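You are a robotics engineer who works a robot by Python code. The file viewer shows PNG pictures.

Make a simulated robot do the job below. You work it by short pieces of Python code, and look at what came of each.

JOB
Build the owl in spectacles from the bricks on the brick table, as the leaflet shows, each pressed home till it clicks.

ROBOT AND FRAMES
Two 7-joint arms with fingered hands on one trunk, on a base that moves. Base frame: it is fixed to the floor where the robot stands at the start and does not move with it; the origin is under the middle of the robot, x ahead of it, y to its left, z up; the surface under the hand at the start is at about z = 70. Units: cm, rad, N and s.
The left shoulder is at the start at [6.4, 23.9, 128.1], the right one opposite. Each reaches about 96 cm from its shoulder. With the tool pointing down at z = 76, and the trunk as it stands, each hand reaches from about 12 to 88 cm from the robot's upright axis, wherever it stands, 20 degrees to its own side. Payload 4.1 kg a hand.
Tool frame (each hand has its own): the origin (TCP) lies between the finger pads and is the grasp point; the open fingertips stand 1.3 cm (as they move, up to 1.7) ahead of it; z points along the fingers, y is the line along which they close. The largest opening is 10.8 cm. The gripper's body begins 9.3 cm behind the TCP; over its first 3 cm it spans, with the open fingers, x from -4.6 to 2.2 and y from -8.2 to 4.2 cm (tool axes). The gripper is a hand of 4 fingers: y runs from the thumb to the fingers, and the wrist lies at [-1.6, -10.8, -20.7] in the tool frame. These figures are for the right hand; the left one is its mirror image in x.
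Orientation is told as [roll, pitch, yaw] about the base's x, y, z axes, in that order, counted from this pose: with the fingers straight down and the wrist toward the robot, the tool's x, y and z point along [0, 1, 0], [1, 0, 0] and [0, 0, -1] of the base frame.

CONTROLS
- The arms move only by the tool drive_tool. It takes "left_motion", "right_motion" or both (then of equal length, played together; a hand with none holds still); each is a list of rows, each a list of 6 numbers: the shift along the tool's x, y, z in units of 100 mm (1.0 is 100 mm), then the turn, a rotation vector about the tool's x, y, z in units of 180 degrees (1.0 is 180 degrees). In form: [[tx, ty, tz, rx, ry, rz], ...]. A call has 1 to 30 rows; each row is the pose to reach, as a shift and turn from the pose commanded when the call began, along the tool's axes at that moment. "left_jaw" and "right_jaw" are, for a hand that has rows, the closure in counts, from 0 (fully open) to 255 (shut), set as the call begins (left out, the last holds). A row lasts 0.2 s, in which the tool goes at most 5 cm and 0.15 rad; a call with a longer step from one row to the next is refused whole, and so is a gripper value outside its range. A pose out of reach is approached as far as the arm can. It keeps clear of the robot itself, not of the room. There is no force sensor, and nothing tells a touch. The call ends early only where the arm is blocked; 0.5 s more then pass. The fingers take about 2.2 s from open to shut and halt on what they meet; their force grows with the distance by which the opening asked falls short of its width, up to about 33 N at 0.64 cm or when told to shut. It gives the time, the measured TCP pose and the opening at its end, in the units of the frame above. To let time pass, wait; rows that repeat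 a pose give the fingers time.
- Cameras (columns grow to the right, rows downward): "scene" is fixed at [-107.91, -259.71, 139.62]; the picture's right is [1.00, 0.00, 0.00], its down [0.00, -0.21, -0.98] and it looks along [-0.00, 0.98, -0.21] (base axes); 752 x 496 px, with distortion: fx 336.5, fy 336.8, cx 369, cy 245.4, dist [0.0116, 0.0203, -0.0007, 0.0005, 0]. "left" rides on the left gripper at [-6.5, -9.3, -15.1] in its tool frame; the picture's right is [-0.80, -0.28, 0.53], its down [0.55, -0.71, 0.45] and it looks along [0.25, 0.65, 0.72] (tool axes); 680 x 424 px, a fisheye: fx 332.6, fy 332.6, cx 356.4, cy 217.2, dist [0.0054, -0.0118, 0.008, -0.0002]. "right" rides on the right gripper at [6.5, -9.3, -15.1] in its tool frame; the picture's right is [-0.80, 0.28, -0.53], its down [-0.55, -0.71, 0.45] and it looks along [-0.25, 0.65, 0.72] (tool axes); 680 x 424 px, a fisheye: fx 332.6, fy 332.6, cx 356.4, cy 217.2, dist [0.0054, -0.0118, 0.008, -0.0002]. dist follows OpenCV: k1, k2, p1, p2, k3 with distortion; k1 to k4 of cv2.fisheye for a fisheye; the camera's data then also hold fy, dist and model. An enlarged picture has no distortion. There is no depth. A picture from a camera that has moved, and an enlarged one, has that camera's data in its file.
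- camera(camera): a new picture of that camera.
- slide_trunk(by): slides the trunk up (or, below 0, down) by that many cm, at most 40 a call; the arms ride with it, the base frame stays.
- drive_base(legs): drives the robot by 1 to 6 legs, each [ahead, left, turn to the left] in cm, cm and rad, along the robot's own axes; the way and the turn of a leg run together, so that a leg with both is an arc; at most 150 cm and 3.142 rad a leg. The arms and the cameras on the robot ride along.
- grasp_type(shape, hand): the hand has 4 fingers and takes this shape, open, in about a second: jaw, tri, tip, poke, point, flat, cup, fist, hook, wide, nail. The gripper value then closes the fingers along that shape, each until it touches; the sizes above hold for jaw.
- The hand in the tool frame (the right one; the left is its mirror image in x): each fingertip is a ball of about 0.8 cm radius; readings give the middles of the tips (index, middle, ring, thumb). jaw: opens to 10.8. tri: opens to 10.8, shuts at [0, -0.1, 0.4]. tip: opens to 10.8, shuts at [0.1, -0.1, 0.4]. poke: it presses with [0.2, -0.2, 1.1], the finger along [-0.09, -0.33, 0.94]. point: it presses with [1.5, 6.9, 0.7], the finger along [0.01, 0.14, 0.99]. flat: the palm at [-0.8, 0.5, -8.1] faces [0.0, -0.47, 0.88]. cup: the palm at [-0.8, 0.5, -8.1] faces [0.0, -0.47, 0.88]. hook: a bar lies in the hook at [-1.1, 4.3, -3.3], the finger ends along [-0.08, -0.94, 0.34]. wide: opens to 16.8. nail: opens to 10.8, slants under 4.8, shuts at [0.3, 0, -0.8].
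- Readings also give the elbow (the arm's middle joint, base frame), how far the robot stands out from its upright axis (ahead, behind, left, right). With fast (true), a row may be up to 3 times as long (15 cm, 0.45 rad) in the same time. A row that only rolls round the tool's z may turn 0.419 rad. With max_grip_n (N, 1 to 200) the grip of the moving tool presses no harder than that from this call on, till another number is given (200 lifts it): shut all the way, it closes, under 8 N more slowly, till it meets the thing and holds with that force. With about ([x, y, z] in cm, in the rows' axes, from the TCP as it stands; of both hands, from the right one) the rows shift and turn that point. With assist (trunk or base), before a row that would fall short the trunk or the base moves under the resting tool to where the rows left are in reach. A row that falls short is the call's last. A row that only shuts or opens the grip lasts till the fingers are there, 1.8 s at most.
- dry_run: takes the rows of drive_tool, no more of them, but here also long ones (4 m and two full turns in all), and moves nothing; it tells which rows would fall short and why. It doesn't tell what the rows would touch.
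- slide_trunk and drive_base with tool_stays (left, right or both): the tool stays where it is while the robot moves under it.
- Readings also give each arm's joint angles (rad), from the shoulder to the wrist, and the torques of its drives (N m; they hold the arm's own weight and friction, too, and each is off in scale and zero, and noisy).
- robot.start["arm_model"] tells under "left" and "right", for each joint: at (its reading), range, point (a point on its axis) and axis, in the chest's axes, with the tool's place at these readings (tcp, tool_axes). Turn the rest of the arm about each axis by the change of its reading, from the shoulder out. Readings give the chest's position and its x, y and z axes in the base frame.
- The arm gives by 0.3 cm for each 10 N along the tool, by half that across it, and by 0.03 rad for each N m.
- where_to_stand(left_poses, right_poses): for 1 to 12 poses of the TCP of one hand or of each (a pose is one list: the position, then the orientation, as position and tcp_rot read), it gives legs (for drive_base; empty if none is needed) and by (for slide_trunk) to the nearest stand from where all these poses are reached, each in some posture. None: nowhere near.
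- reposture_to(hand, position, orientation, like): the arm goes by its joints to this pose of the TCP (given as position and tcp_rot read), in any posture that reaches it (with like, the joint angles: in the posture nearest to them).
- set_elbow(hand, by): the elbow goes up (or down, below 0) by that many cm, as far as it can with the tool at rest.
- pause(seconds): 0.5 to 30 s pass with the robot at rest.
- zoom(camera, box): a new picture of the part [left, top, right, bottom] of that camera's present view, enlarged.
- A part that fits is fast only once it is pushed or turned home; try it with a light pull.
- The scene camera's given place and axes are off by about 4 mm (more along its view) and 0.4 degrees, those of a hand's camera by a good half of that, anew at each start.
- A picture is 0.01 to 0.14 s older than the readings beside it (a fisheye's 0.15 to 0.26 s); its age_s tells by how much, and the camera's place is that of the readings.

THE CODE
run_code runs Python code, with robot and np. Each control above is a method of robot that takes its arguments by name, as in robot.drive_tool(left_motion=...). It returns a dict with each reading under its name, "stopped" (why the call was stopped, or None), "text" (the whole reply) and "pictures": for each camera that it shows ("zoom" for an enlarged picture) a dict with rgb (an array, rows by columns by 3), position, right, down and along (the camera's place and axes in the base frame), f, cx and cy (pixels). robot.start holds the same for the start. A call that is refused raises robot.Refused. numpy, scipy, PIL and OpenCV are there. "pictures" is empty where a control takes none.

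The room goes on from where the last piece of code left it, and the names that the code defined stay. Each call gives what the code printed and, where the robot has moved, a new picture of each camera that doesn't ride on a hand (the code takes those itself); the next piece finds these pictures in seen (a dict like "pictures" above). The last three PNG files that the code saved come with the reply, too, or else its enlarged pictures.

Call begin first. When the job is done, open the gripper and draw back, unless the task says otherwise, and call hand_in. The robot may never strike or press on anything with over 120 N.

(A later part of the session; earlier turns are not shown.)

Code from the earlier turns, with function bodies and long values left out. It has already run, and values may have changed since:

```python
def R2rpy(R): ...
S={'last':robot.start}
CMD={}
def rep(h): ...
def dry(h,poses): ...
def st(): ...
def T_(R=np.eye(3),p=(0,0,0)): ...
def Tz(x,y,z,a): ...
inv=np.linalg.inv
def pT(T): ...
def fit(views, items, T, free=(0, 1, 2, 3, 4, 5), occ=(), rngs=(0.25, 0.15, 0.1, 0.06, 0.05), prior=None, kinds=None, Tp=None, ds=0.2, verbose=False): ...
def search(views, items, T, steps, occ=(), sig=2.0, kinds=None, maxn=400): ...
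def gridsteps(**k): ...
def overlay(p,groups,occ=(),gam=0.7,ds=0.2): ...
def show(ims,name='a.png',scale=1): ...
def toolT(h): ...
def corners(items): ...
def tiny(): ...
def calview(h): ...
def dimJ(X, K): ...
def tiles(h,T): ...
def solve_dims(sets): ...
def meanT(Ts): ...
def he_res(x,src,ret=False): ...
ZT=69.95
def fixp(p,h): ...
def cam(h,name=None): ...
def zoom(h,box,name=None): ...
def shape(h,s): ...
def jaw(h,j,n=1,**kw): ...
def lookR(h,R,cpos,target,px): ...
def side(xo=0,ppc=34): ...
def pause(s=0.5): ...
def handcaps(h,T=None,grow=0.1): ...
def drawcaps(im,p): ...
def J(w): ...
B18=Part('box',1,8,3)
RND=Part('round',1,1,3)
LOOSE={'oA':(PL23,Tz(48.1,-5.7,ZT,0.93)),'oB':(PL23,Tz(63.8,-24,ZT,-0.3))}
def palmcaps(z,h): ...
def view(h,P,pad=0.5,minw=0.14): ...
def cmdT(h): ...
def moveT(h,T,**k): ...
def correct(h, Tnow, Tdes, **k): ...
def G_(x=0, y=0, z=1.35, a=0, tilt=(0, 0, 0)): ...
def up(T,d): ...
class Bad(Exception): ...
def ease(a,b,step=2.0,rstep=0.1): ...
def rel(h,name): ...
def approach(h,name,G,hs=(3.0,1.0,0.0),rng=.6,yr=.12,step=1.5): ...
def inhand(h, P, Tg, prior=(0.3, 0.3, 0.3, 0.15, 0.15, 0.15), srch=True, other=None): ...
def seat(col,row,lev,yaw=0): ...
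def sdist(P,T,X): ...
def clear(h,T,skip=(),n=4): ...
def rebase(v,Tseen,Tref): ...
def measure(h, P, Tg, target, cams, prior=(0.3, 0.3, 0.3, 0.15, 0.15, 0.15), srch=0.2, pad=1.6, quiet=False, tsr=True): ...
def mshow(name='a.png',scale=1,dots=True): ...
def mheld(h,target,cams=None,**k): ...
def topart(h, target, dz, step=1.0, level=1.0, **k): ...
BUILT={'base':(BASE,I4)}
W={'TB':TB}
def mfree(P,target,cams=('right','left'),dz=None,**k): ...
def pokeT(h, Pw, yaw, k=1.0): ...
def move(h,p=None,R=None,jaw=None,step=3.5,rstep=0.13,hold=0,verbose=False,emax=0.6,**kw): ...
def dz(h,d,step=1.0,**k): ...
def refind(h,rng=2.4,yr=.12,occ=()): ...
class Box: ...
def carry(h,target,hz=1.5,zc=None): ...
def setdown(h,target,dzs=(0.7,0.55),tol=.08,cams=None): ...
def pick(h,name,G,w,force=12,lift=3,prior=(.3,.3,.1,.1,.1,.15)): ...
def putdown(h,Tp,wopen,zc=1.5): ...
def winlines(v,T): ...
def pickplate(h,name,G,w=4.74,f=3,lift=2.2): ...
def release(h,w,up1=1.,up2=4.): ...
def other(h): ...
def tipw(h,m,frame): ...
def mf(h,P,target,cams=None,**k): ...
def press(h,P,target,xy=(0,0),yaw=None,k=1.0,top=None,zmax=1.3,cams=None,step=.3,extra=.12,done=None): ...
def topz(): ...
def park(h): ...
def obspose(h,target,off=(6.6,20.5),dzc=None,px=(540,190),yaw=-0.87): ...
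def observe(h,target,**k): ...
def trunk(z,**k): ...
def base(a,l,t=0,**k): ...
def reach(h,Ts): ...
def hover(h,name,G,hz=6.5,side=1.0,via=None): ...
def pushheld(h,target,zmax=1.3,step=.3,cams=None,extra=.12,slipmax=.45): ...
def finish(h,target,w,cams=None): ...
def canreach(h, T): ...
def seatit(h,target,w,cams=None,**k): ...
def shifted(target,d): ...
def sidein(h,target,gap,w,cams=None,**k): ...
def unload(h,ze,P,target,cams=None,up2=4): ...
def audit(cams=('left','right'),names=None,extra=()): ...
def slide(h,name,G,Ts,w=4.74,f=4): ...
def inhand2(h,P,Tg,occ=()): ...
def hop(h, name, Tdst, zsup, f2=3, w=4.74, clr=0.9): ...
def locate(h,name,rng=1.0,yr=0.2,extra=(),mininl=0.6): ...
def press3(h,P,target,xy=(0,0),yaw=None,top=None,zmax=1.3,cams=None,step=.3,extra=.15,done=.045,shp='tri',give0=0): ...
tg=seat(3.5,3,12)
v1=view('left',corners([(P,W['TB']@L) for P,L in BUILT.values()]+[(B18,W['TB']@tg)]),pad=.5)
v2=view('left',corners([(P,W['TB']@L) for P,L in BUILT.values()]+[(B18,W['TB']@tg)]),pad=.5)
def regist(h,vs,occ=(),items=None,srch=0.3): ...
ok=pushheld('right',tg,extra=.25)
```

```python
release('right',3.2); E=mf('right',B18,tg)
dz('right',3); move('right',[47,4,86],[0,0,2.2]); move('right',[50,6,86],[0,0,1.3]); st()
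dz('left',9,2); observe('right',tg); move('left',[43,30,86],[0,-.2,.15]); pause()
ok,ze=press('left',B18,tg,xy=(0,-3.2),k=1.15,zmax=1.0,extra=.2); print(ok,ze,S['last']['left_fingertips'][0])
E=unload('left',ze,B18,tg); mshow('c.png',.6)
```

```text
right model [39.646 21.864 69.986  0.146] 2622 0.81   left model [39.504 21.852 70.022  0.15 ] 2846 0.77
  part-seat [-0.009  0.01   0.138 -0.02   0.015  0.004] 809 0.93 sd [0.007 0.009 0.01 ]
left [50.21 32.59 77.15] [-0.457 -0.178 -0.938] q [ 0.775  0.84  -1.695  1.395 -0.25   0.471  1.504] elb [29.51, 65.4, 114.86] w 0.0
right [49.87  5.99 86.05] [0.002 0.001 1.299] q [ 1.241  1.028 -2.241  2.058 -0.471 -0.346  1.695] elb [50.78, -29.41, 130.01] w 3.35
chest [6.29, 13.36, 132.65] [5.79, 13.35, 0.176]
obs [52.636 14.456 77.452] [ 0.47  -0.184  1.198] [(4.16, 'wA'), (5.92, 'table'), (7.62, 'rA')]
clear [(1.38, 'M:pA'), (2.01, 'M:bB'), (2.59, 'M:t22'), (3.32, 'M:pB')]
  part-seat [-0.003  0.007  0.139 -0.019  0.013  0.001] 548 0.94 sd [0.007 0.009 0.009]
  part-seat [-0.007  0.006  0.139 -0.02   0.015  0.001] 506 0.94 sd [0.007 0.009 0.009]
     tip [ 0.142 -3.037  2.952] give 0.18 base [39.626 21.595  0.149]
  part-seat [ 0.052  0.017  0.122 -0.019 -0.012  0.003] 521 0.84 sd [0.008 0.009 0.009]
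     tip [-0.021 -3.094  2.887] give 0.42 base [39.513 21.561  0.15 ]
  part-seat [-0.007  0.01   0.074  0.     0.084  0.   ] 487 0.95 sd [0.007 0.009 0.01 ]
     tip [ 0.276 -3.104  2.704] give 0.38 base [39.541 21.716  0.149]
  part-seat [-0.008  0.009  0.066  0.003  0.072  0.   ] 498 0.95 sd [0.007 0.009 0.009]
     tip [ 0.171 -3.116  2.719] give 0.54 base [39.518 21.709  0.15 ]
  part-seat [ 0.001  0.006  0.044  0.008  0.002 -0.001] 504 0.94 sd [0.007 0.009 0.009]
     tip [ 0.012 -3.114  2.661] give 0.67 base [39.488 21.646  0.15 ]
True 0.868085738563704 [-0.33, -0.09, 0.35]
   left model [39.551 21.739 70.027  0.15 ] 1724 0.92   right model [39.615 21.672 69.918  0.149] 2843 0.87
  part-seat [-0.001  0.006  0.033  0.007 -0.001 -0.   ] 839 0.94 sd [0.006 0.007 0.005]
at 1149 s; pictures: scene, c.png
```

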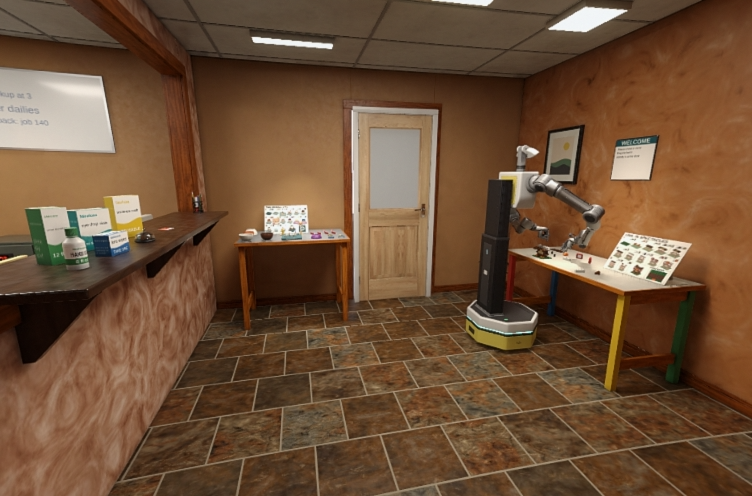

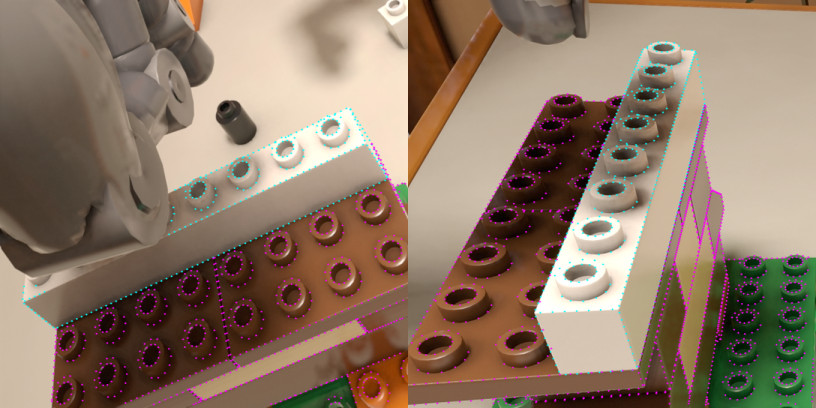

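```python
ok,ze=press('left',B18,tg,xy=(0,1.6),k=1.15,zmax=1.0,extra=.25,done=.012,step=.25); print(ok,ze,S['last']['left_fingertips'][0])
E=unload('left',ze,B18,tg); mshow('c.png',.6)
```

```text
clear [(1.34, 'M:pB'), (1.98, 'M:bA'), (1.98, 'M:t22'), (2.07, 'M:pA')]
  part-seat [ 0.003  0.006  0.039  0.008 -0.001 -0.   ] 746 0.9 sd [0.007 0.009 0.006]
  part-seat [ 0.001  0.009  0.039  0.008  0.    -0.   ] 690 0.91 sd [0.007 0.009 0.007]
     tip [-0.066  1.664  2.863] give 0.14 base [39.537 21.622  0.149]
  part-seat [-0.002  0.009  0.041  0.008  0.001 -0.   ] 683 0.93 sd [0.007 0.009 0.007]
     tip [0.183 1.686 2.846] give 0.19 base [39.488 21.623  0.149]
  part-seat [ 0.001  0.012  0.039  0.008  0.001 -0.   ] 676 0.92 sd [0.007 0.009 0.007]
     tip [0.123 1.688 2.633] give 0.24 base [39.444 21.689  0.149]
  part-seat [-0.003  0.012  0.038  0.008  0.    -0.   ] 678 0.93 sd [0.007 0.009 0.007]
     tip [0.072 1.74  2.679] give 0.38 base [39.459 21.661  0.15 ]
  part-seat [-0.002  0.008  0.036  0.007 -0.002 -0.   ] 678 0.91 sd [0.007 0.01  0.007]
     tip [0.076 1.747 2.656] give 0.49 base [39.489 21.603  0.149]
  part-seat [ 0.001  0.008  0.023  0.005  0.005 -0.001] 671 0.93 sd [0.007 0.009 0.007]
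     tip [0.133 1.687 2.561] give 0.62 base [39.489 21.583  0.149]
  part-seat [-0.001  0.009  0.009  0.002  0.006 -0.   ] 642 0.92 sd [0.007 0.009 0.008]
     tip [0.333 1.726 2.593] give 0.66 base [39.427 21.604  0.149]
  part-seat [-0.003  0.007  0.012  0.002  0.007 -0.   ] 650 0.92 sd [0.007 0.009 0.008]
     tip [0.712 1.75  2.262] give 0.54 base [39.405 21.627  0.157]
Traceback (most recent call last):
  File "code107", line 2, in <module>
    ok,ze=press('left',B18,tg,xy=(0,1.6),k=1.15,zmax=1.0,extra=.25,done=.012,step=.25); print(ok,ze,S['last']['left_fingertips'][0])
          ~~~~~^^^^^^^^^^^^^^^^^^^^^^^^^^^^^^^^^^^^^^^^^^^^^^^^^^^^^^^^^^^^^^^^^^^^^^^
  File "code57", line 19, in press
    E=mf(h,P,target,cams,quiet=True,tsr=False); m=W['last']; ze=m['tool'][2,3]-CMD[h][0][2]-z00
  File "code57", line 9, in mf
    return measure(h,P,Tg,target,cams or (h,other(h)),**k)
Bad: model fit
at 1164 s; pictures: scene, bad.png
```

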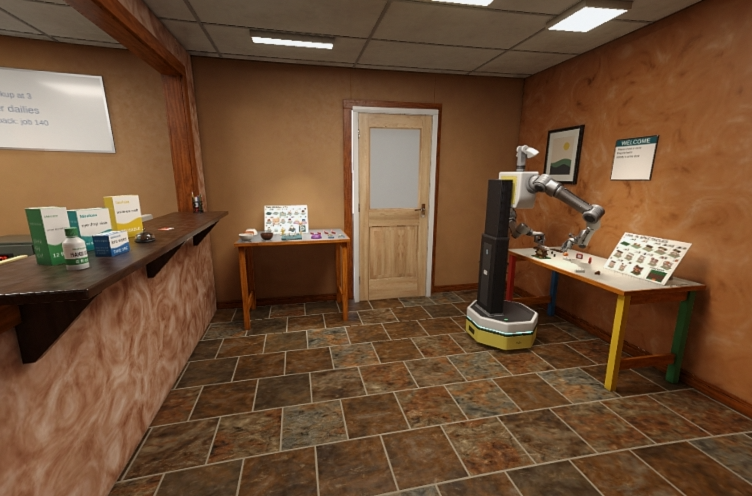

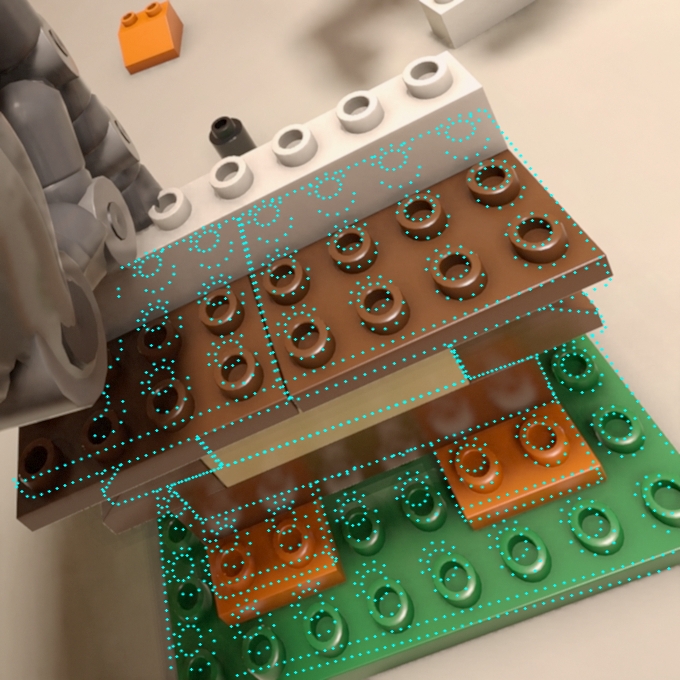

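```python
print(S['last']['left_fingertips'][0]); dz('left',1.5,.4,emax=2); dz('left',4,1.2); pause()
refind('right',2.0,.16,occ=[(B18,W['TB']@tg)])
E=measure('left',B18,W['TB']@tg,tg,('left','right')); BUILT['w18']=(B18,tg); audit(); mshow('c.png',.6)
```

```text
[-0.36, -0.38, 0.21]
refind [38.004 21.163 70.015 -0.002  0.001  0.174] 1673 0.73
   left model [37.854 21.222 69.987  0.177] 1878 0.9   right model [38.004 21.165 70.014  0.175] 2800 0.87
  part-seat [0.003 0.    0.004 0.    0.006 0.   ] 973 0.94 sd [0.006 0.007 0.005]
base [ 0.006 -0.001 -0.011  0.    -0.002 -0.002] 1312 0.86 sd z 0.008
oA [-0.001 -0.001  0.014 -0.001 -0.007 -0.003] 271 0.94 sd z 0.014
oB [ 0.012  0.008  0.012  0.005 -0.012 -0.002] 212 0.89 sd z 0.017
b26 [ 0.     0.007  0.015 -0.     0.001 -0.   ] 386 0.82 sd z 0.009
t24 [ 0.003  0.     0.005 -0.     0.    -0.002] 198 0.88 sd z 0.013
s2 [ 0.     0.003 -0.013  0.002  0.036 -0.005] 211 0.85 sd z 0.017
s3 [0.017 0.01  0.012 0.013 0.004 0.001] 112 0.76 sd z 0.023
t22 [-0.012  0.011  0.039  0.002  0.01  -0.001] 84 0.98 sd z 0.082
bB [ 0.002  0.022  0.01   0.005  0.013 -0.   ] 114 0.92 sd z 0.083
bA [-0.004  0.002  0.05   0.011 -0.003 -0.003] 84 0.88 sd z 0.074
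pA [ 0.004  0.     0.003  0.002 -0.004  0.001] 768 0.92 sd z 0.007
pB [ 0.003  0.002  0.007 -0.003 -0.008  0.002] 702 0.88 sd z 0.008
w18 [-0.001  0.002  0.004  0.     0.004 -0.   ] 1117 0.93 sd z 0.004
at 1168 s; pictures: scene, c.png
```

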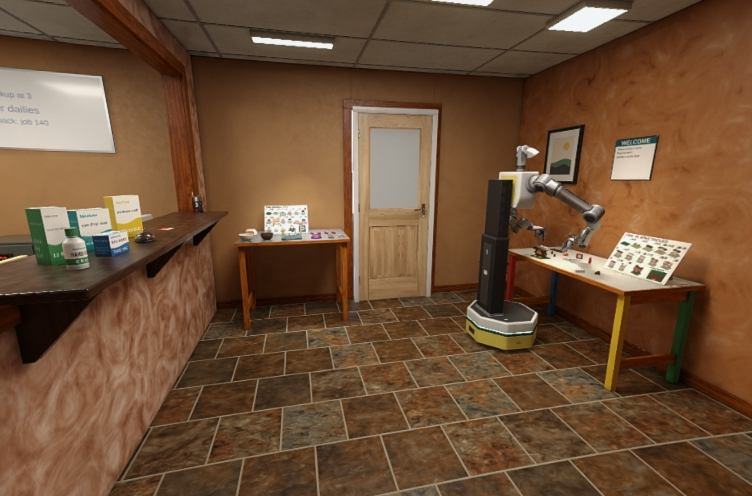

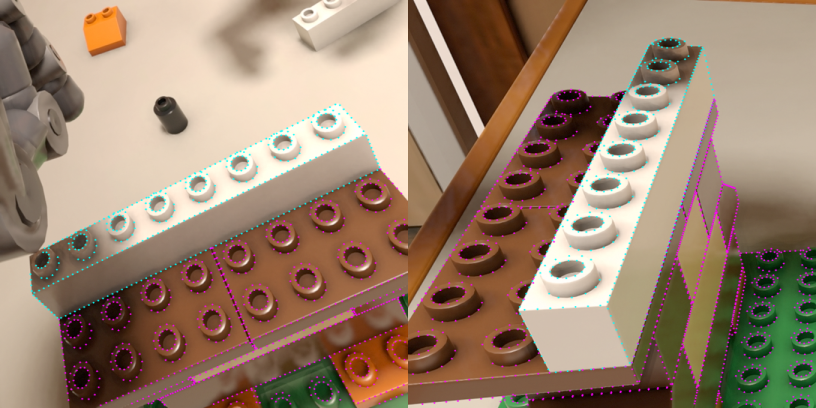

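```python
def shiftmodel(h,name,Tnew,w,z=1.65):
    P,L=BUILT[name]; shape(h,'tri'); jaw(h,J(w+1.8),max_grip_n=200); pause()
    G=G_(z=z); T=W['TB']@L@G; move(h,np.r_[T[:2,3],CMD[h][0][2]],T[:3,:3]); moveT(h,up(T,2),step=1.2); pause()
    E=measure(h,P,W['TB']@L,L,(h,other(h)),quiet=True); m=W['last']; correct(h,m['tool'],m['Tref']@L@G,step=.6); pause()
    jaw(h,255,max_grip_n=6); pause(); D=Tnew@inv(W['TB']); T=D@cmdT(h); moveT(h,T,step=.6,rstep=.03); pause()
    jaw(h,J(w+1.8)); pause(); dz(h,5,1); pause(); W['TB']=Tnew
    E=measure(h,P,W['TB']@L,L,(h,other(h)))
shiftmodel('left','w18',Tz(42.3,22.7,ZT,.172),1.54); mshow('c.png',.5)
```

```text
part-seat [-0.004  0.003 -0.002  0.001  0.006 -0.   ] 779 0.94 sd [0.008 0.008 0.006]
   left model [42.239 22.657 70.07   0.199] 2524 0.9   right model [42.321 22.606 70.033  0.197] 3681 0.84
  part-seat [ 0.003  0.002  0.006  0.001 -0.001  0.   ] 810 0.97 sd [0.006 0.008 0.008]
at 1186 s; pictures: scene, c.png
```

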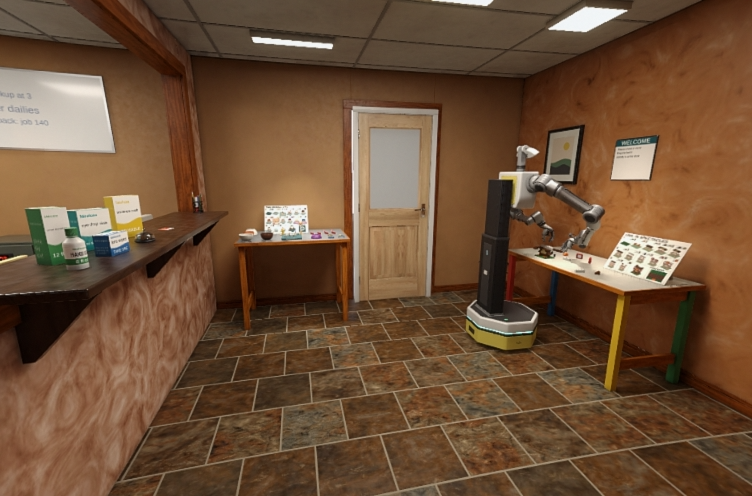

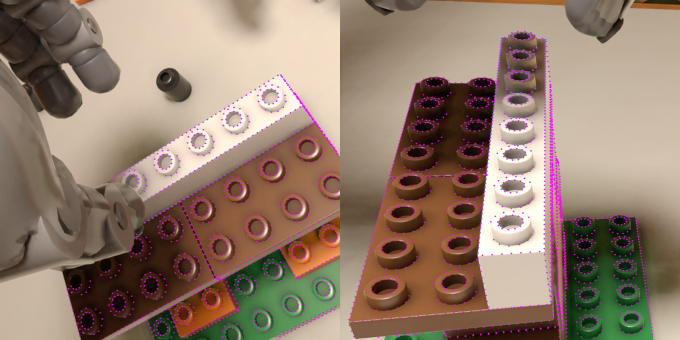

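```python
src=open('lib3.py').read()
src=src.replace("c=handcaps(h,T,0); X=","c=handcaps(h,T,0)+[(ap(T,MT[h][:3,3]),3.)]; X="); open('lib3.py','w').write(src)
_r=regist; exec(src); regist=_r
park('right'); shape('left','tip'); jaw('left',J(3.2),max_grip_n=200)
a0=pT(W['TB'])[5]
def roundG(name,yaw,z=1.75):
    P,T=LOOSE[name]; LOOSE[name]=(P,Tz(T[0,3],T[1,3],ZT,yaw)); return G_(z=z,a=-np.pi/2)
G=roundG('rA',a0); print(clear('left',LOOSE['rA'][1]@G,skip=['rA']))
hover('left','rA',G,hz=6,side=0,via=86); st()
pick('left','rA',G,1.54,force=6,lift=4,prior=(.3,.3,.1,.1,.1,.001))
```

```text
[(0.59, 'table'), (3.5, 'M:base'), (4.4, 'M:w18'), (5.25, 'wA')]
left [51.01 23.77 77.43] [ 0.002 -0.003 -1.374] q [ 1.147  0.646 -2.073  1.742  0.349 -0.143  0.705] elb [40.7, 58.43, 121.1] w 3.13
right [46.99 -9.89 86.09] [-0.001  0.     0.3  ] q [ 0.651  1.382 -1.89   2.325 -0.417 -0.981  1.948] elb [36.16, -41.78, 126.07] w 3.35
chest [6.35, 13.25, 132.42] [5.79, 13.35, 0.176]
[(0.59, 'table'), (3.5, 'M:base'), (4.4, 'M:w18'), (5.25, 'wA')]
rA [51.209 23.965 69.948  0.     0.     0.199] 89 0.92 0.012
rA [51.189 23.927 69.949  0.     0.     0.199] 89 0.92 0.0122
  rel [ 0.072  0.048  4.761  0.    -0.    -1.572]
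rA [51.281 23.905 69.954  0.     0.     0.199] 89 0.91 0.0144
  rel [-0.01   0.014  1.762  0.    -0.    -1.572]
1.21 [[-0.06, 1.34, 0.46], [0.93, -0.26, -6.31], [2.71, -0.55, -7.13], [0.12, -1.38, 0.36]]
inhand [ 0.012 -0.009 -1.761 -0.005 -0.001  1.572] {'n': 62, 'inl': 0.97, 'rms': 0.01, 'sd': array([0.042, 0.071, 0.091, 0.026, 0.017, 0.001])}
at 1210 s; pictures: scene, a.png
```

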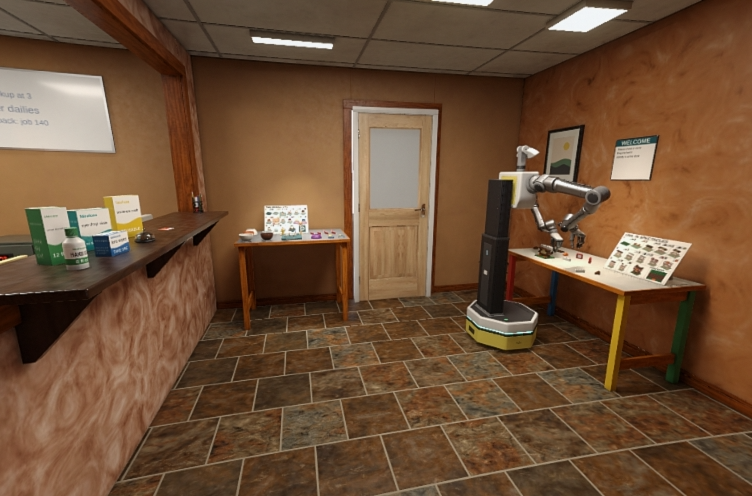

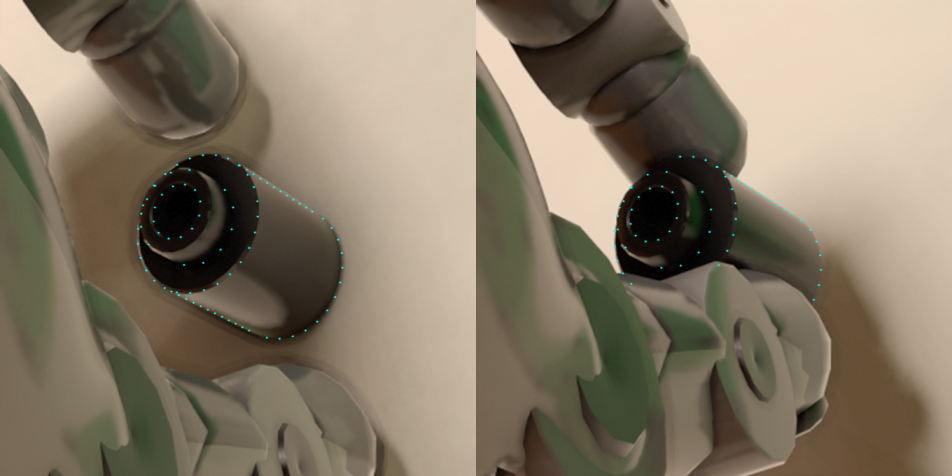

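```python
_measure=measure
def measure(h,P,Tg,target,cams,prior=(.3,.3,.3,.15,.15,.15),**k):
    if P.kind=='round': prior=tuple(prior[:5])+(.001,)
    return _measure(h,P,Tg,target,cams,prior=prior,**k)
tg=seat(6,2,12)
carry('left',shifted(tg,(-.5,0,0)),hz=2.8,zc=85)
FR=dict(off=(-13,16),yaw=-.35,px=(500,170),dzc=15)
P_,R_=obspose('right',tg,**FR); print(P_,R2rpy(R_),clear('right',T_(R_,P_)),dry('right',[(P_,R_)]).split('\n')[0]); st(); tiny()
```

```text
place [41.763 18.485 79.391 -0.001  0.005 -1.374] [(0.35, 'M:w18'), (0.4, 'M:pA'), (1.1, 'M:bB'), (1.54, 'M:t22')]
[45.16   8.778 78.844] [ 0.182 -0.216  0.615] [(4.4, 'hand'), (5.18, 'M:w18'), (5.36, 'M:pA'), (7.07, 'M:bB')] every row is in reach
left [41.66 18.39 82.05] [ 0.     0.    -1.373] q [ 1.091  0.663 -2.028  2.061  0.175 -0.475  0.843] elb [39.46, 59.36, 119.12] w 1.18
right [46.99 -9.9  86.09] [-0.001  0.     0.3  ] q [ 0.679  1.382 -1.92   2.327 -0.421 -0.984  1.963] elb [36.36, -42.11, 126.32] w 3.35
chest [6.28, 13.21, 132.21] [5.79, 13.35, 0.176]
at 1215 s; pictures: scene, t.png
```

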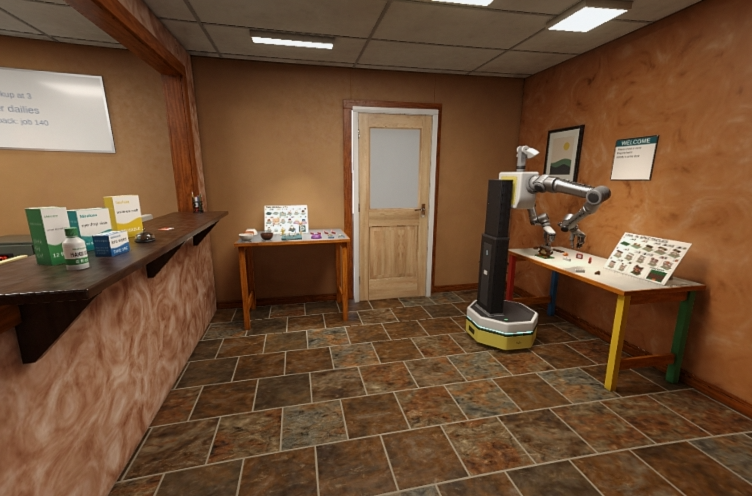

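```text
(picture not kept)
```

```python
FR=dict(off=(-14,17.5),yaw=-.3,px=(510,170),dzc=14)
observe('right',tg,**FR); pause()
E=mheld('left',tg); topart('left',shifted(tg,(-.3,0,0)),.7,step=.7); pause(); E=mheld('left',tg); mshow()
```

```text
obs [44.98   7.7   78.528] [ 0.237 -0.281  0.563] [(5.9, 'hand'), (6.3, 'M:w18'), (6.42, 'M:pA')]
   left model [42.182 22.749 70.048  0.199] 1426 0.86   right model [42.265 22.707 70.01   0.195] 1951 0.88
  part-seat [-0.596  0.027  2.632  0.004  0.002  0.   ] 131 0.83 sd [0.021 0.03  0.017]
   left model [42.228 22.867 70.08   0.199] 1373 0.86   right model [42.265 22.713 70.006  0.195] 1950 0.86
  part-seat [-0.281 -0.006  0.699  0.018  0.015  0.   ] 132 0.9 sd [0.021 0.03  0.017]
at 1220 s; pictures: scene, a.png
```

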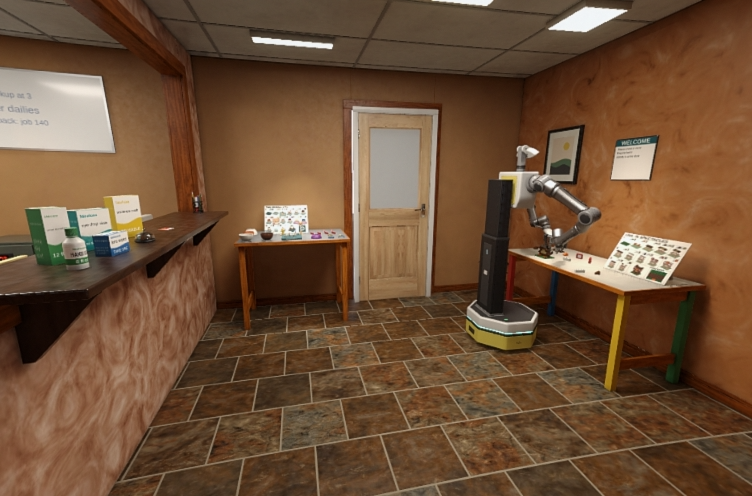

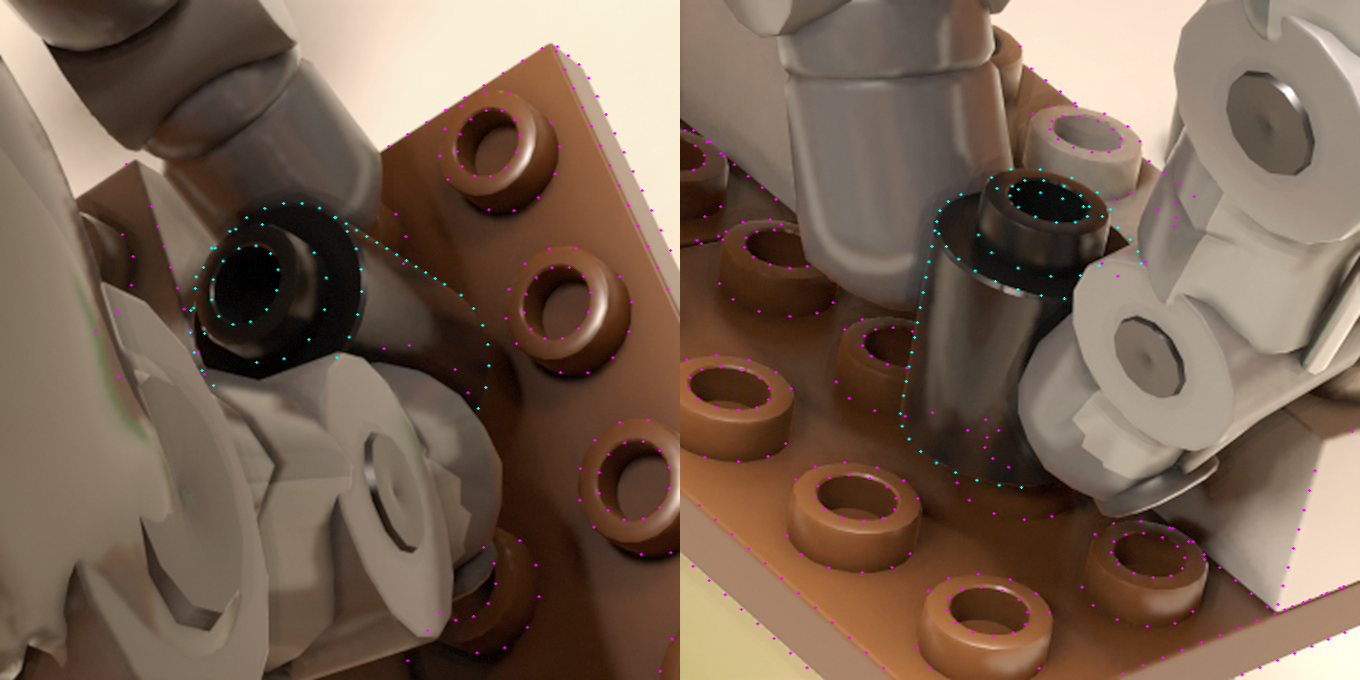

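```python
seatit('left',tg,2.9,extra=.15,zmax=.6)
```

```text
part-seat [-0.04  -0.004  0.564 -0.006 -0.002 -0.001] 132 0.89 sd [0.021 0.03  0.018]
  part-seat [-0.007 -0.002  0.309 -0.013  0.004 -0.002] 135 0.84 sd [0.023 0.031 0.019]
     give 0.13 slip 0.03 base [42.188 22.774  0.2  ]
  part-seat [-0.004 -0.001  0.159 -0.016 -0.019 -0.002] 136 0.83 sd [0.022 0.031 0.018]
     give 0.26 slip 0.03 base [42.244 22.776  0.199]
  part-seat [-0.006 -0.012  0.151 -0.009 -0.019 -0.002] 136 0.85 sd [0.023 0.031 0.018]
     give 0.43 slip 0.05 base [42.243 22.762  0.199]
  part-seat [-0.007 -0.012  0.137 -0.013 -0.019 -0.002] 136 0.82 sd [0.023 0.032 0.018]
     give 0.63 slip 0.06 base [42.235 22.847  0.2  ]
Traceback (most recent call last):
  File "code113", line 1, in <module>
    seatit('left',tg,2.9,extra=.15,zmax=.6)
    ~~~~~~^^^^^^^^^^^^^^^^^^^^^^^^^^^^^^^^^
  File "code65", line 4, in seatit
    if not ok: mshow('bad.png',.7); raise Bad('not home')
                                    ^^^^^^^^^^^^^^^^^^^^^
Bad: not home
at 1229 s; pictures: scene, bad.png
```

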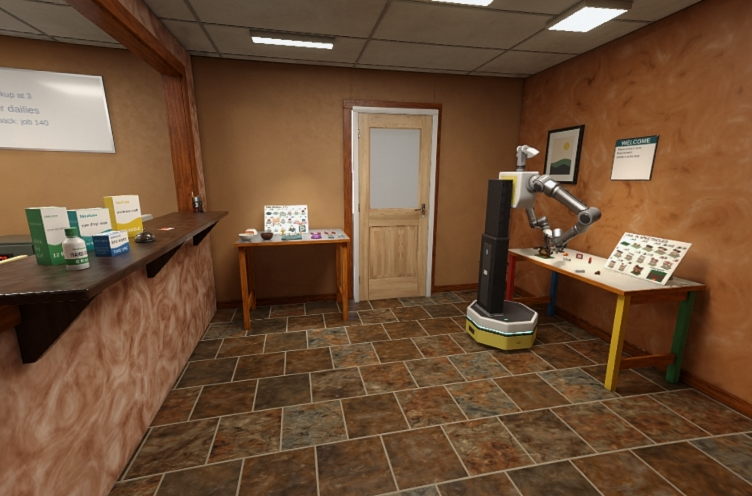

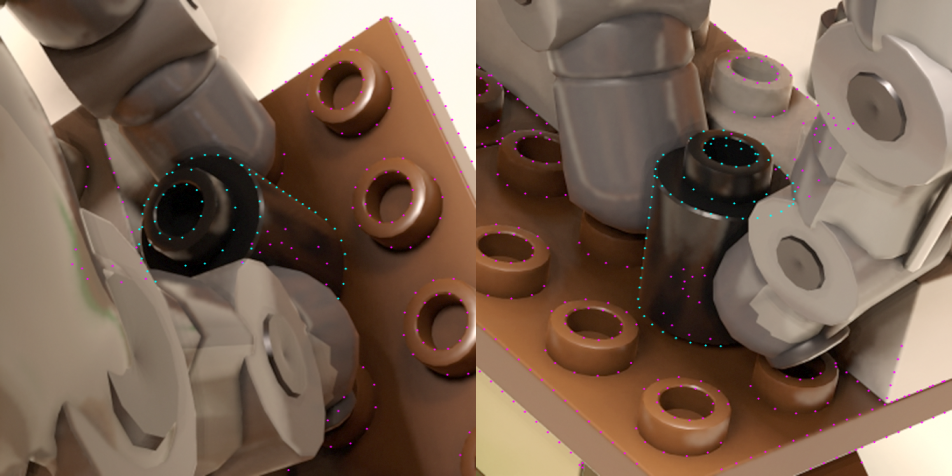

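```python
release('left',2.9); E=mf('left',RND,tg)
ok,ze=press('left',RND,tg,xy=(-.05,0),yaw=a0-np.pi/2,k=1.05,zmax=.45,extra=.12,done=.025,step=.2); print(ok,ze,S['last']['left_fingertips'][0])
E=unload('left',ze,RND,tg); mshow('c.png',.7)
```

```text
left model [42.149 22.835 70.025  0.198] 1658 0.86   right model [42.278 22.742 70.003  0.195] 2282 0.86
  part-seat [ 0.026 -0.011  0.123 -0.007 -0.046  0.001] 180 0.87 sd [0.017 0.02  0.016]
clear [(0.28, 'M:w18'), (1.42, 'M:pA'), (2.06, 'M:bB'), (3.21, 'M:t22')]
  part-seat [ 0.027 -0.022  0.118 -0.013 -0.048 -0.   ] 146 0.75 sd [0.018 0.025 0.017]
  part-seat [ 0.003 -0.001 -0.008 -0.004  0.016 -0.001] 122 0.85 sd [0.016 0.023 0.017]
     tip [ 0.028 -0.111  2.955] give 0.24 base [42.222 22.896  0.199]
True 0.3551344893595666 [-0.16, 0.05, 0.37]
   left model [42.153 22.951 69.937  0.2  ] 1445 0.87   right model [42.26  22.724 70.033  0.196] 2284 0.87
  part-seat [ 0.019 -0.011 -0.014 -0.006 -0.007 -0.002] 180 0.91 sd [0.016 0.022 0.014]
at 1247 s; pictures: scene, c.png
```

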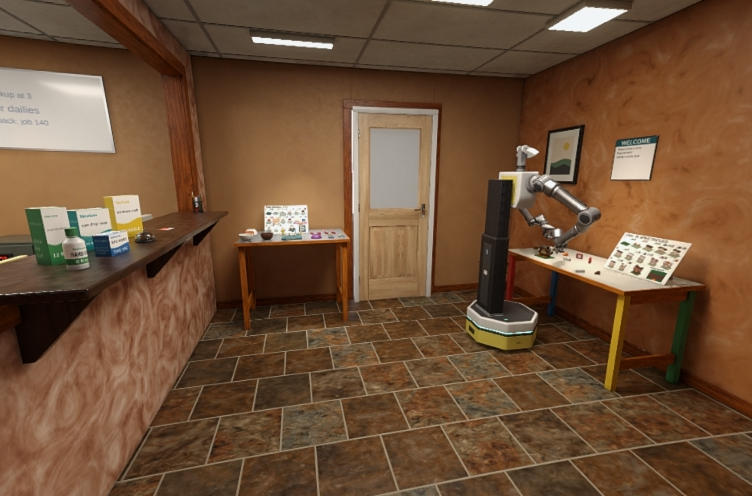

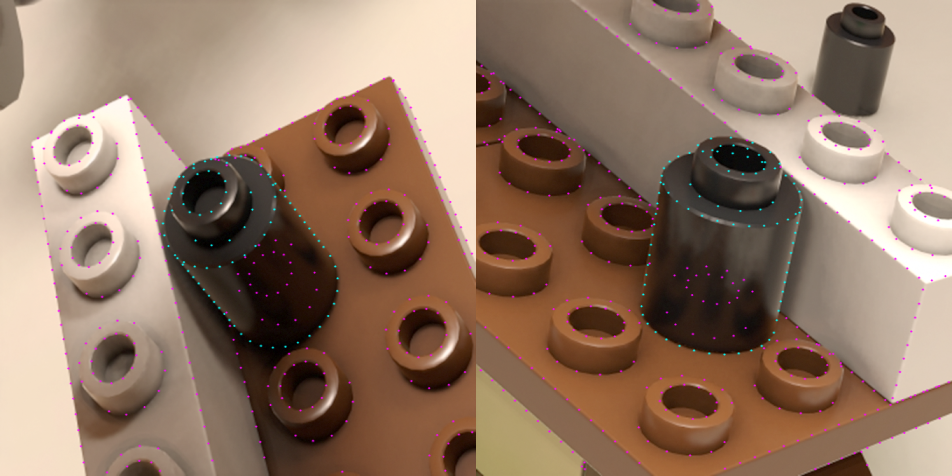

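```python
BUILT['rA']=(RND,tg)
dz('left',2); shape('left','tip'); jaw('left',J(3.2),max_grip_n=200)
G=roundG('rB',a0); hover('left','rB',G,hz=6,side=0,via=86)
pick('left','rB',G,1.54,force=6,lift=4,prior=(.3,.3,.1,.1,.1,.001))
tg=seat(1,2,12)
carry('left',shifted(tg,(-.5,0,0)),hz=2.8,zc=85); observe('right',tg,**FR); pause()
E=mheld('left',tg); topart('left',shifted(tg,(-.3,0,0)),.7,step=.7); pause(); E=mheld('left',tg); mshow('b.png',.6)
```

```text
[(0.43, 'table'), (5.47, 'os'), (9.1, 'M:base'), (9.18, 'p38')]
rB [54.736 34.534 69.95   0.     0.     0.199] 89 0.92 0.0114
rB [54.788 34.541 69.949  0.     0.     0.199] 84 0.95 0.0122
  rel [-0.028 -0.042  4.715  0.     0.    -1.576]
rB [54.877 34.429 69.955  0.     0.     0.199] 89 0.94 0.0134
  rel [-0.036 -0.045  1.808 -0.001 -0.    -1.576]
1.05 [[-0.16, 1.2, 0.49], [0.94, -0.38, -6.35], [2.78, -0.63, -7.11], [-0.08, -1.55, 0.28]]
inhand [-0.037 -0.009 -1.799  0.012  0.005  1.576] {'n': 61, 'inl': 0.9, 'rms': 0.0103, 'sd': array([0.043, 0.076, 0.091, 0.029, 0.017, 0.001])}
place [40.087 26.597 79.429  0.005 -0.012 -1.376] [(0.46, 'M:pB'), (0.55, 'M:w18'), (1.09, 'M:bA'), (1.67, 'M:t22')]
obs [44.135 10.015 78.701] [ 0.326 -0.306  0.61 ] [(4.08, 'M:w18'), (4.35, 'M:pA'), (5.94, 'M:rA')]
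   left model [42.153 22.898 70.015  0.197] 1727 0.81   right model [42.252 22.778 70.035  0.195] 2131 0.86
  part-seat [-0.544  0.316  2.669  0.008 -0.01   0.001] 114 0.77 sd [0.02  0.035 0.017]
   left model [42.222 22.938 70.099  0.199] 1560 0.79   right model [42.249 22.779 70.032  0.195] 2154 0.85
  part-seat [-0.333 -0.174  0.713 -0.008  0.014  0.001] 117 0.84 sd [0.02  0.035 0.017]
at 1273 s; pictures: scene, a.png, b.png
```

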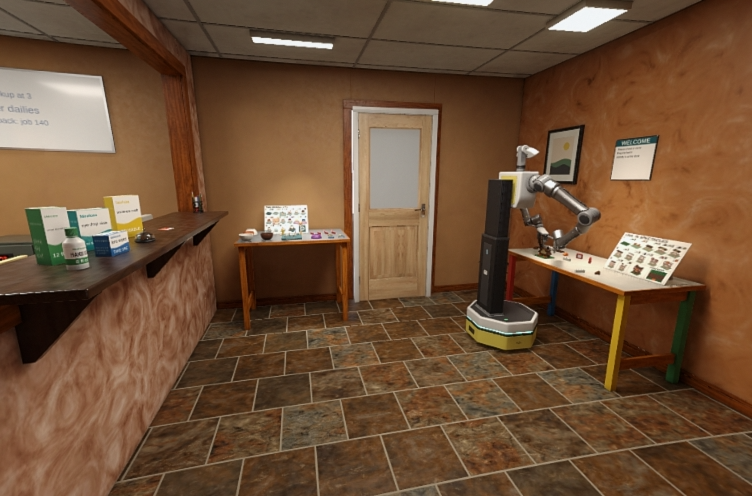

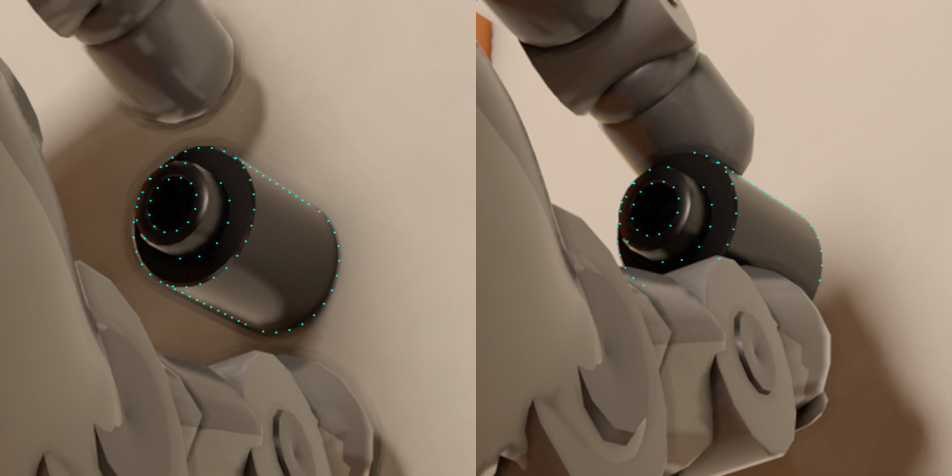

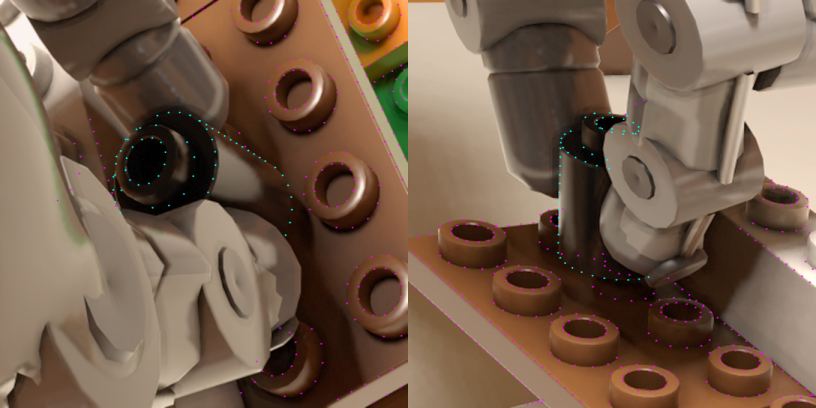

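```python
E=setdown('left',tg,dzs=(.55,),tol=.07)
ok=pushheld('left',tg,zmax=.2,extra=0); print(ok)
release('left',2.9); E=mf('left',RND,tg)
if np.hypot(*E[:2,3])>.1: raise Bad('off')
ok,ze=press('left',RND,tg,xy=(-.05,0),yaw=a0-np.pi/2,k=1.05,zmax=.45,extra=.12,done=.025,step=.2); print(ok,ze,S['last']['left_fingertips'][0])
E=unload('left',ze,RND,tg); mshow('c.png',.7)
```

```text
part-seat [-0.012  0.053  0.583 -0.     0.001  0.002] 116 0.78 sd [0.019 0.034 0.018]
  part-seat [-0.011  0.002  0.304 -0.018 -0.005  0.002] 122 0.8 sd [0.02  0.034 0.018]
     give -0.05 slip 0.03 base [42.248 22.823  0.197]
  part-seat [-0.015  0.005  0.166 -0.    -0.013  0.002] 118 0.77 sd [0.021 0.036 0.019]
     give 0.13 slip 0.06 base [42.187 22.853  0.198]
  part-seat [-0.019  0.014  0.139  0.013 -0.017  0.001] 117 0.8 sd [0.022 0.038 0.018]
     give 0.39 slip 0.04 base [42.186 22.745  0.197]
False
   left model [42.173 22.949 70.039  0.186] 2072 0.83   right model [42.29  22.868 70.032  0.183] 2387 0.84
  part-seat [ 0.012 -0.008  0.125 -0.007 -0.031  0.011] 180 0.88 sd [0.016 0.02  0.014]
clear [(0.25, 'M:w18'), (1.38, 'M:pB'), (2.02, 'M:bA'), (3.13, 'M:t22')]
  part-seat [ 0.028 -0.01   0.117  0.007 -0.05   0.009] 139 0.77 sd [0.017 0.028 0.016]
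  part-seat [ 0.018  0.01  -0.016  0.033 -0.018  0.012] 120 0.8 sd [0.016 0.028 0.016]
     tip [-0.027  0.124  3.02 ] give 0.30 base [42.243 22.949  0.186]
True 0.41834137460039755 [-0.16, 0.14, 0.33]
   left model [42.18  22.923 69.98   0.186] 2269 0.78   right model [42.295 22.853 70.03   0.182] 2386 0.86
  part-seat [ 0.016  0.001 -0.02   0.004 -0.003  0.012] 176 0.89 sd [0.015 0.026 0.013]
at 1296 s; pictures: scene, c.png
```

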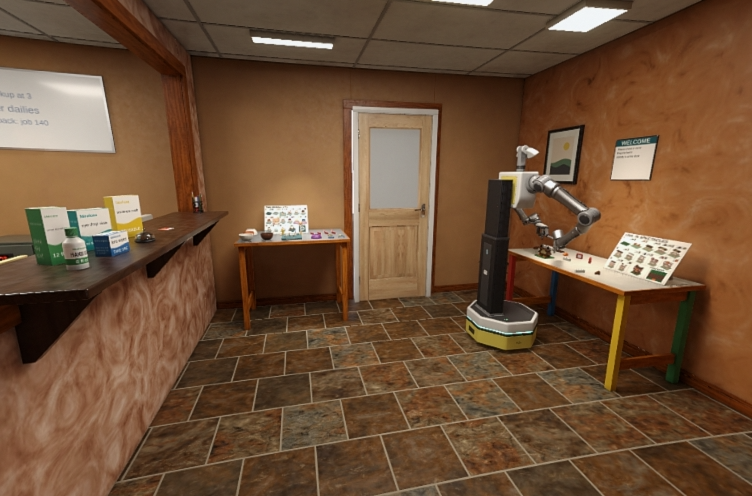

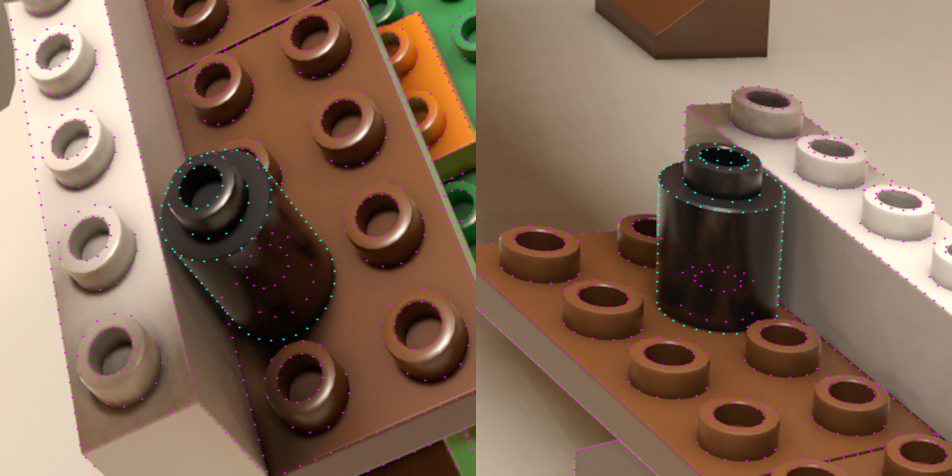

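```python
BUILT['rB']=(RND,tg)
dz('left',2); move('left',[44,40,87],[0,0,-.6]); dz('right',6,2); jaw('right',J(3.4),max_grip_n=200)
G=G_(y=.3,z=1.85); hover('right','wA',G,hz=6,via=85); st()
pick('right','wA',G,1.54,force=22,lift=4)
tg=seat(5.5,3,15)
carry('right',tg,hz=1.5,zc=86); observe('left',tg); pause()
E=mheld('right',tg); mshow('b.png',.6)
```

```text
left [43.9  40.22 86.73] [-0.004 -0.001 -0.601] q [ 0.684  1.222 -1.632  2.257  0.01  -0.639  1.138] elb [19.85, 73.61, 122.35] w 0.01
right [54.86 10.9  77.81] [-0.001  0.001  0.255] q [ 0.829  0.735 -1.838  1.951 -0.035 -1.216  1.944] elb [47.82, -24.11, 113.32] w 3.49
chest [6.3, 13.37, 132.41] [5.79, 13.35, 0.176]
[(0.69, 'table'), (4.32, 'M:w18'), (4.86, 'M:rA'), (6.2, 'M:pA')]
wA [54.64  11.391 69.949  0.     0.     0.277] 190 0.97 0.0109
wA [54.641 11.349 69.953  0.     0.     0.276] 165 0.95 0.0104
  rel [ 0.031  0.178  4.882  0.003  0.002 -0.002]
wA [54.582 11.349 69.961  0.     0.     0.28 ] 166 0.91 0.0119
  rel [-0.002  0.285  1.879 -0.    -0.004  0.003]
0.93 [[0.96, 1.14, 0.4], [-1.17, 0.99, 0.38], [-2.66, -0.36, -7.13], [0.02, -1.49, 0.33]]
inhand [-0.265 -0.308 -1.856  0.009  0.045  0.003] {'n': 128, 'inl': 0.85, 'rms': 0.0097, 'sd': array([0.055, 0.029, 0.079, 0.012, 0.013, 0.011])}
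place [43.678 20.279 81.414 -0.009 -0.045  0.184] [(0.69, 'M:rA'), (0.79, 'M:w18'), (2.44, 'M:pA'), (3.08, 'M:bB')]
obs [52.399 34.02  79.564] [-0.481 -0.223 -0.85 ] [(8.61, 'table'), (9.79, 'M:w18'), (9.93, 'M:pB')]
   right model [42.057 22.775 70.049  0.185] 1899 0.85   left model [42.262 22.905 70.042  0.188] 2528 0.79
  part-seat [-0.227  0.173  1.594 -0.007 -0.012 -0.007] 359 0.91 sd [0.013 0.01  0.01 ]
at 1326 s; pictures: scene, a.png, b.png
```

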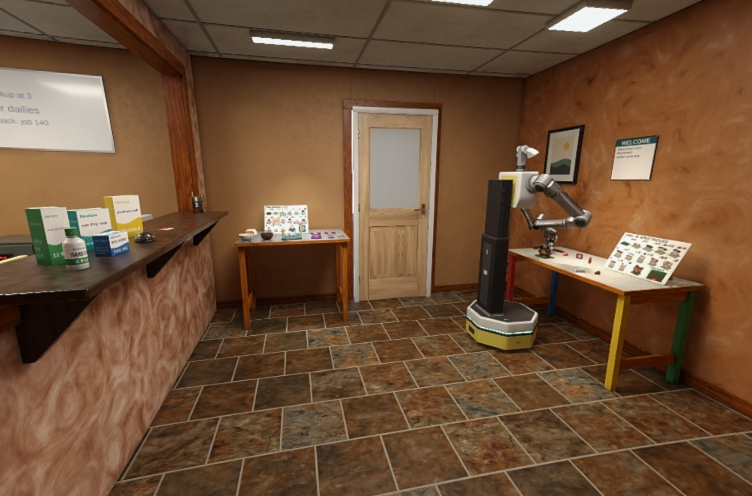

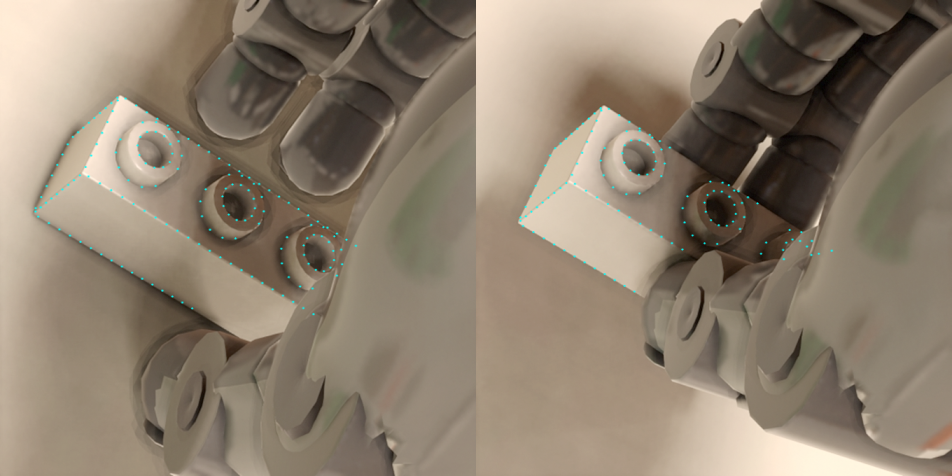

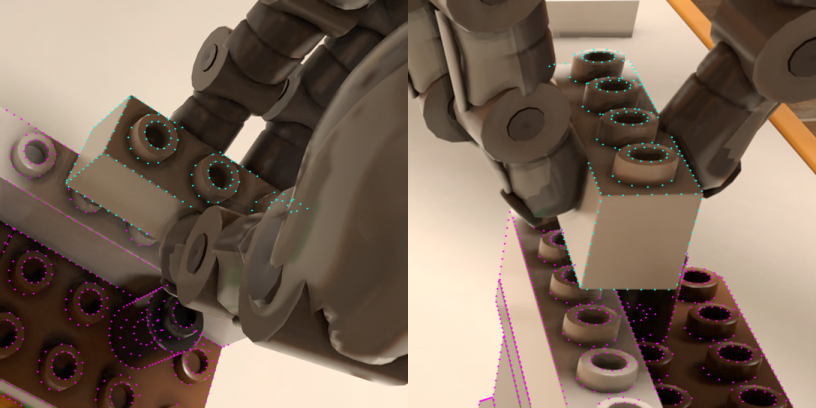

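```python
seatit('right',tg,3.2,extra=.3,zmax=1.0)
```

```text
part-seat [ 0.076 -0.011  0.592  0.002 -0.003 -0.011] 358 0.9 sd [0.013 0.01  0.009]
  part-seat [ 0.059 -0.005  0.385  0.014 -0.003 -0.017] 370 0.91 sd [0.013 0.01  0.01 ]
     give 0.10 slip 0.04 base [42.169 22.783  0.182]
  part-seat [ 0.02  -0.003  0.279 -0.001  0.    -0.002] 368 0.92 sd [0.013 0.01  0.01 ]
     give 0.21 slip 0.08 base [42.209 22.851  0.181]
  part-seat [ 0.007 -0.002  0.021 -0.007  0.013 -0.002] 374 0.87 sd [0.014 0.011 0.01 ]
     give 0.29 slip 0.08 base [42.252 22.778  0.181]
   right model [42.146 22.838 69.987  0.186] 1877 0.86   left model [42.174 22.982 70.101  0.189] 2375 0.79
  part-seat [-0.004 -0.001 -0.007  0.001  0.019 -0.   ] 462 0.94 sd [0.008 0.01  0.008]
wA HOME
at 1341 s; pictures: scene, c.png
```

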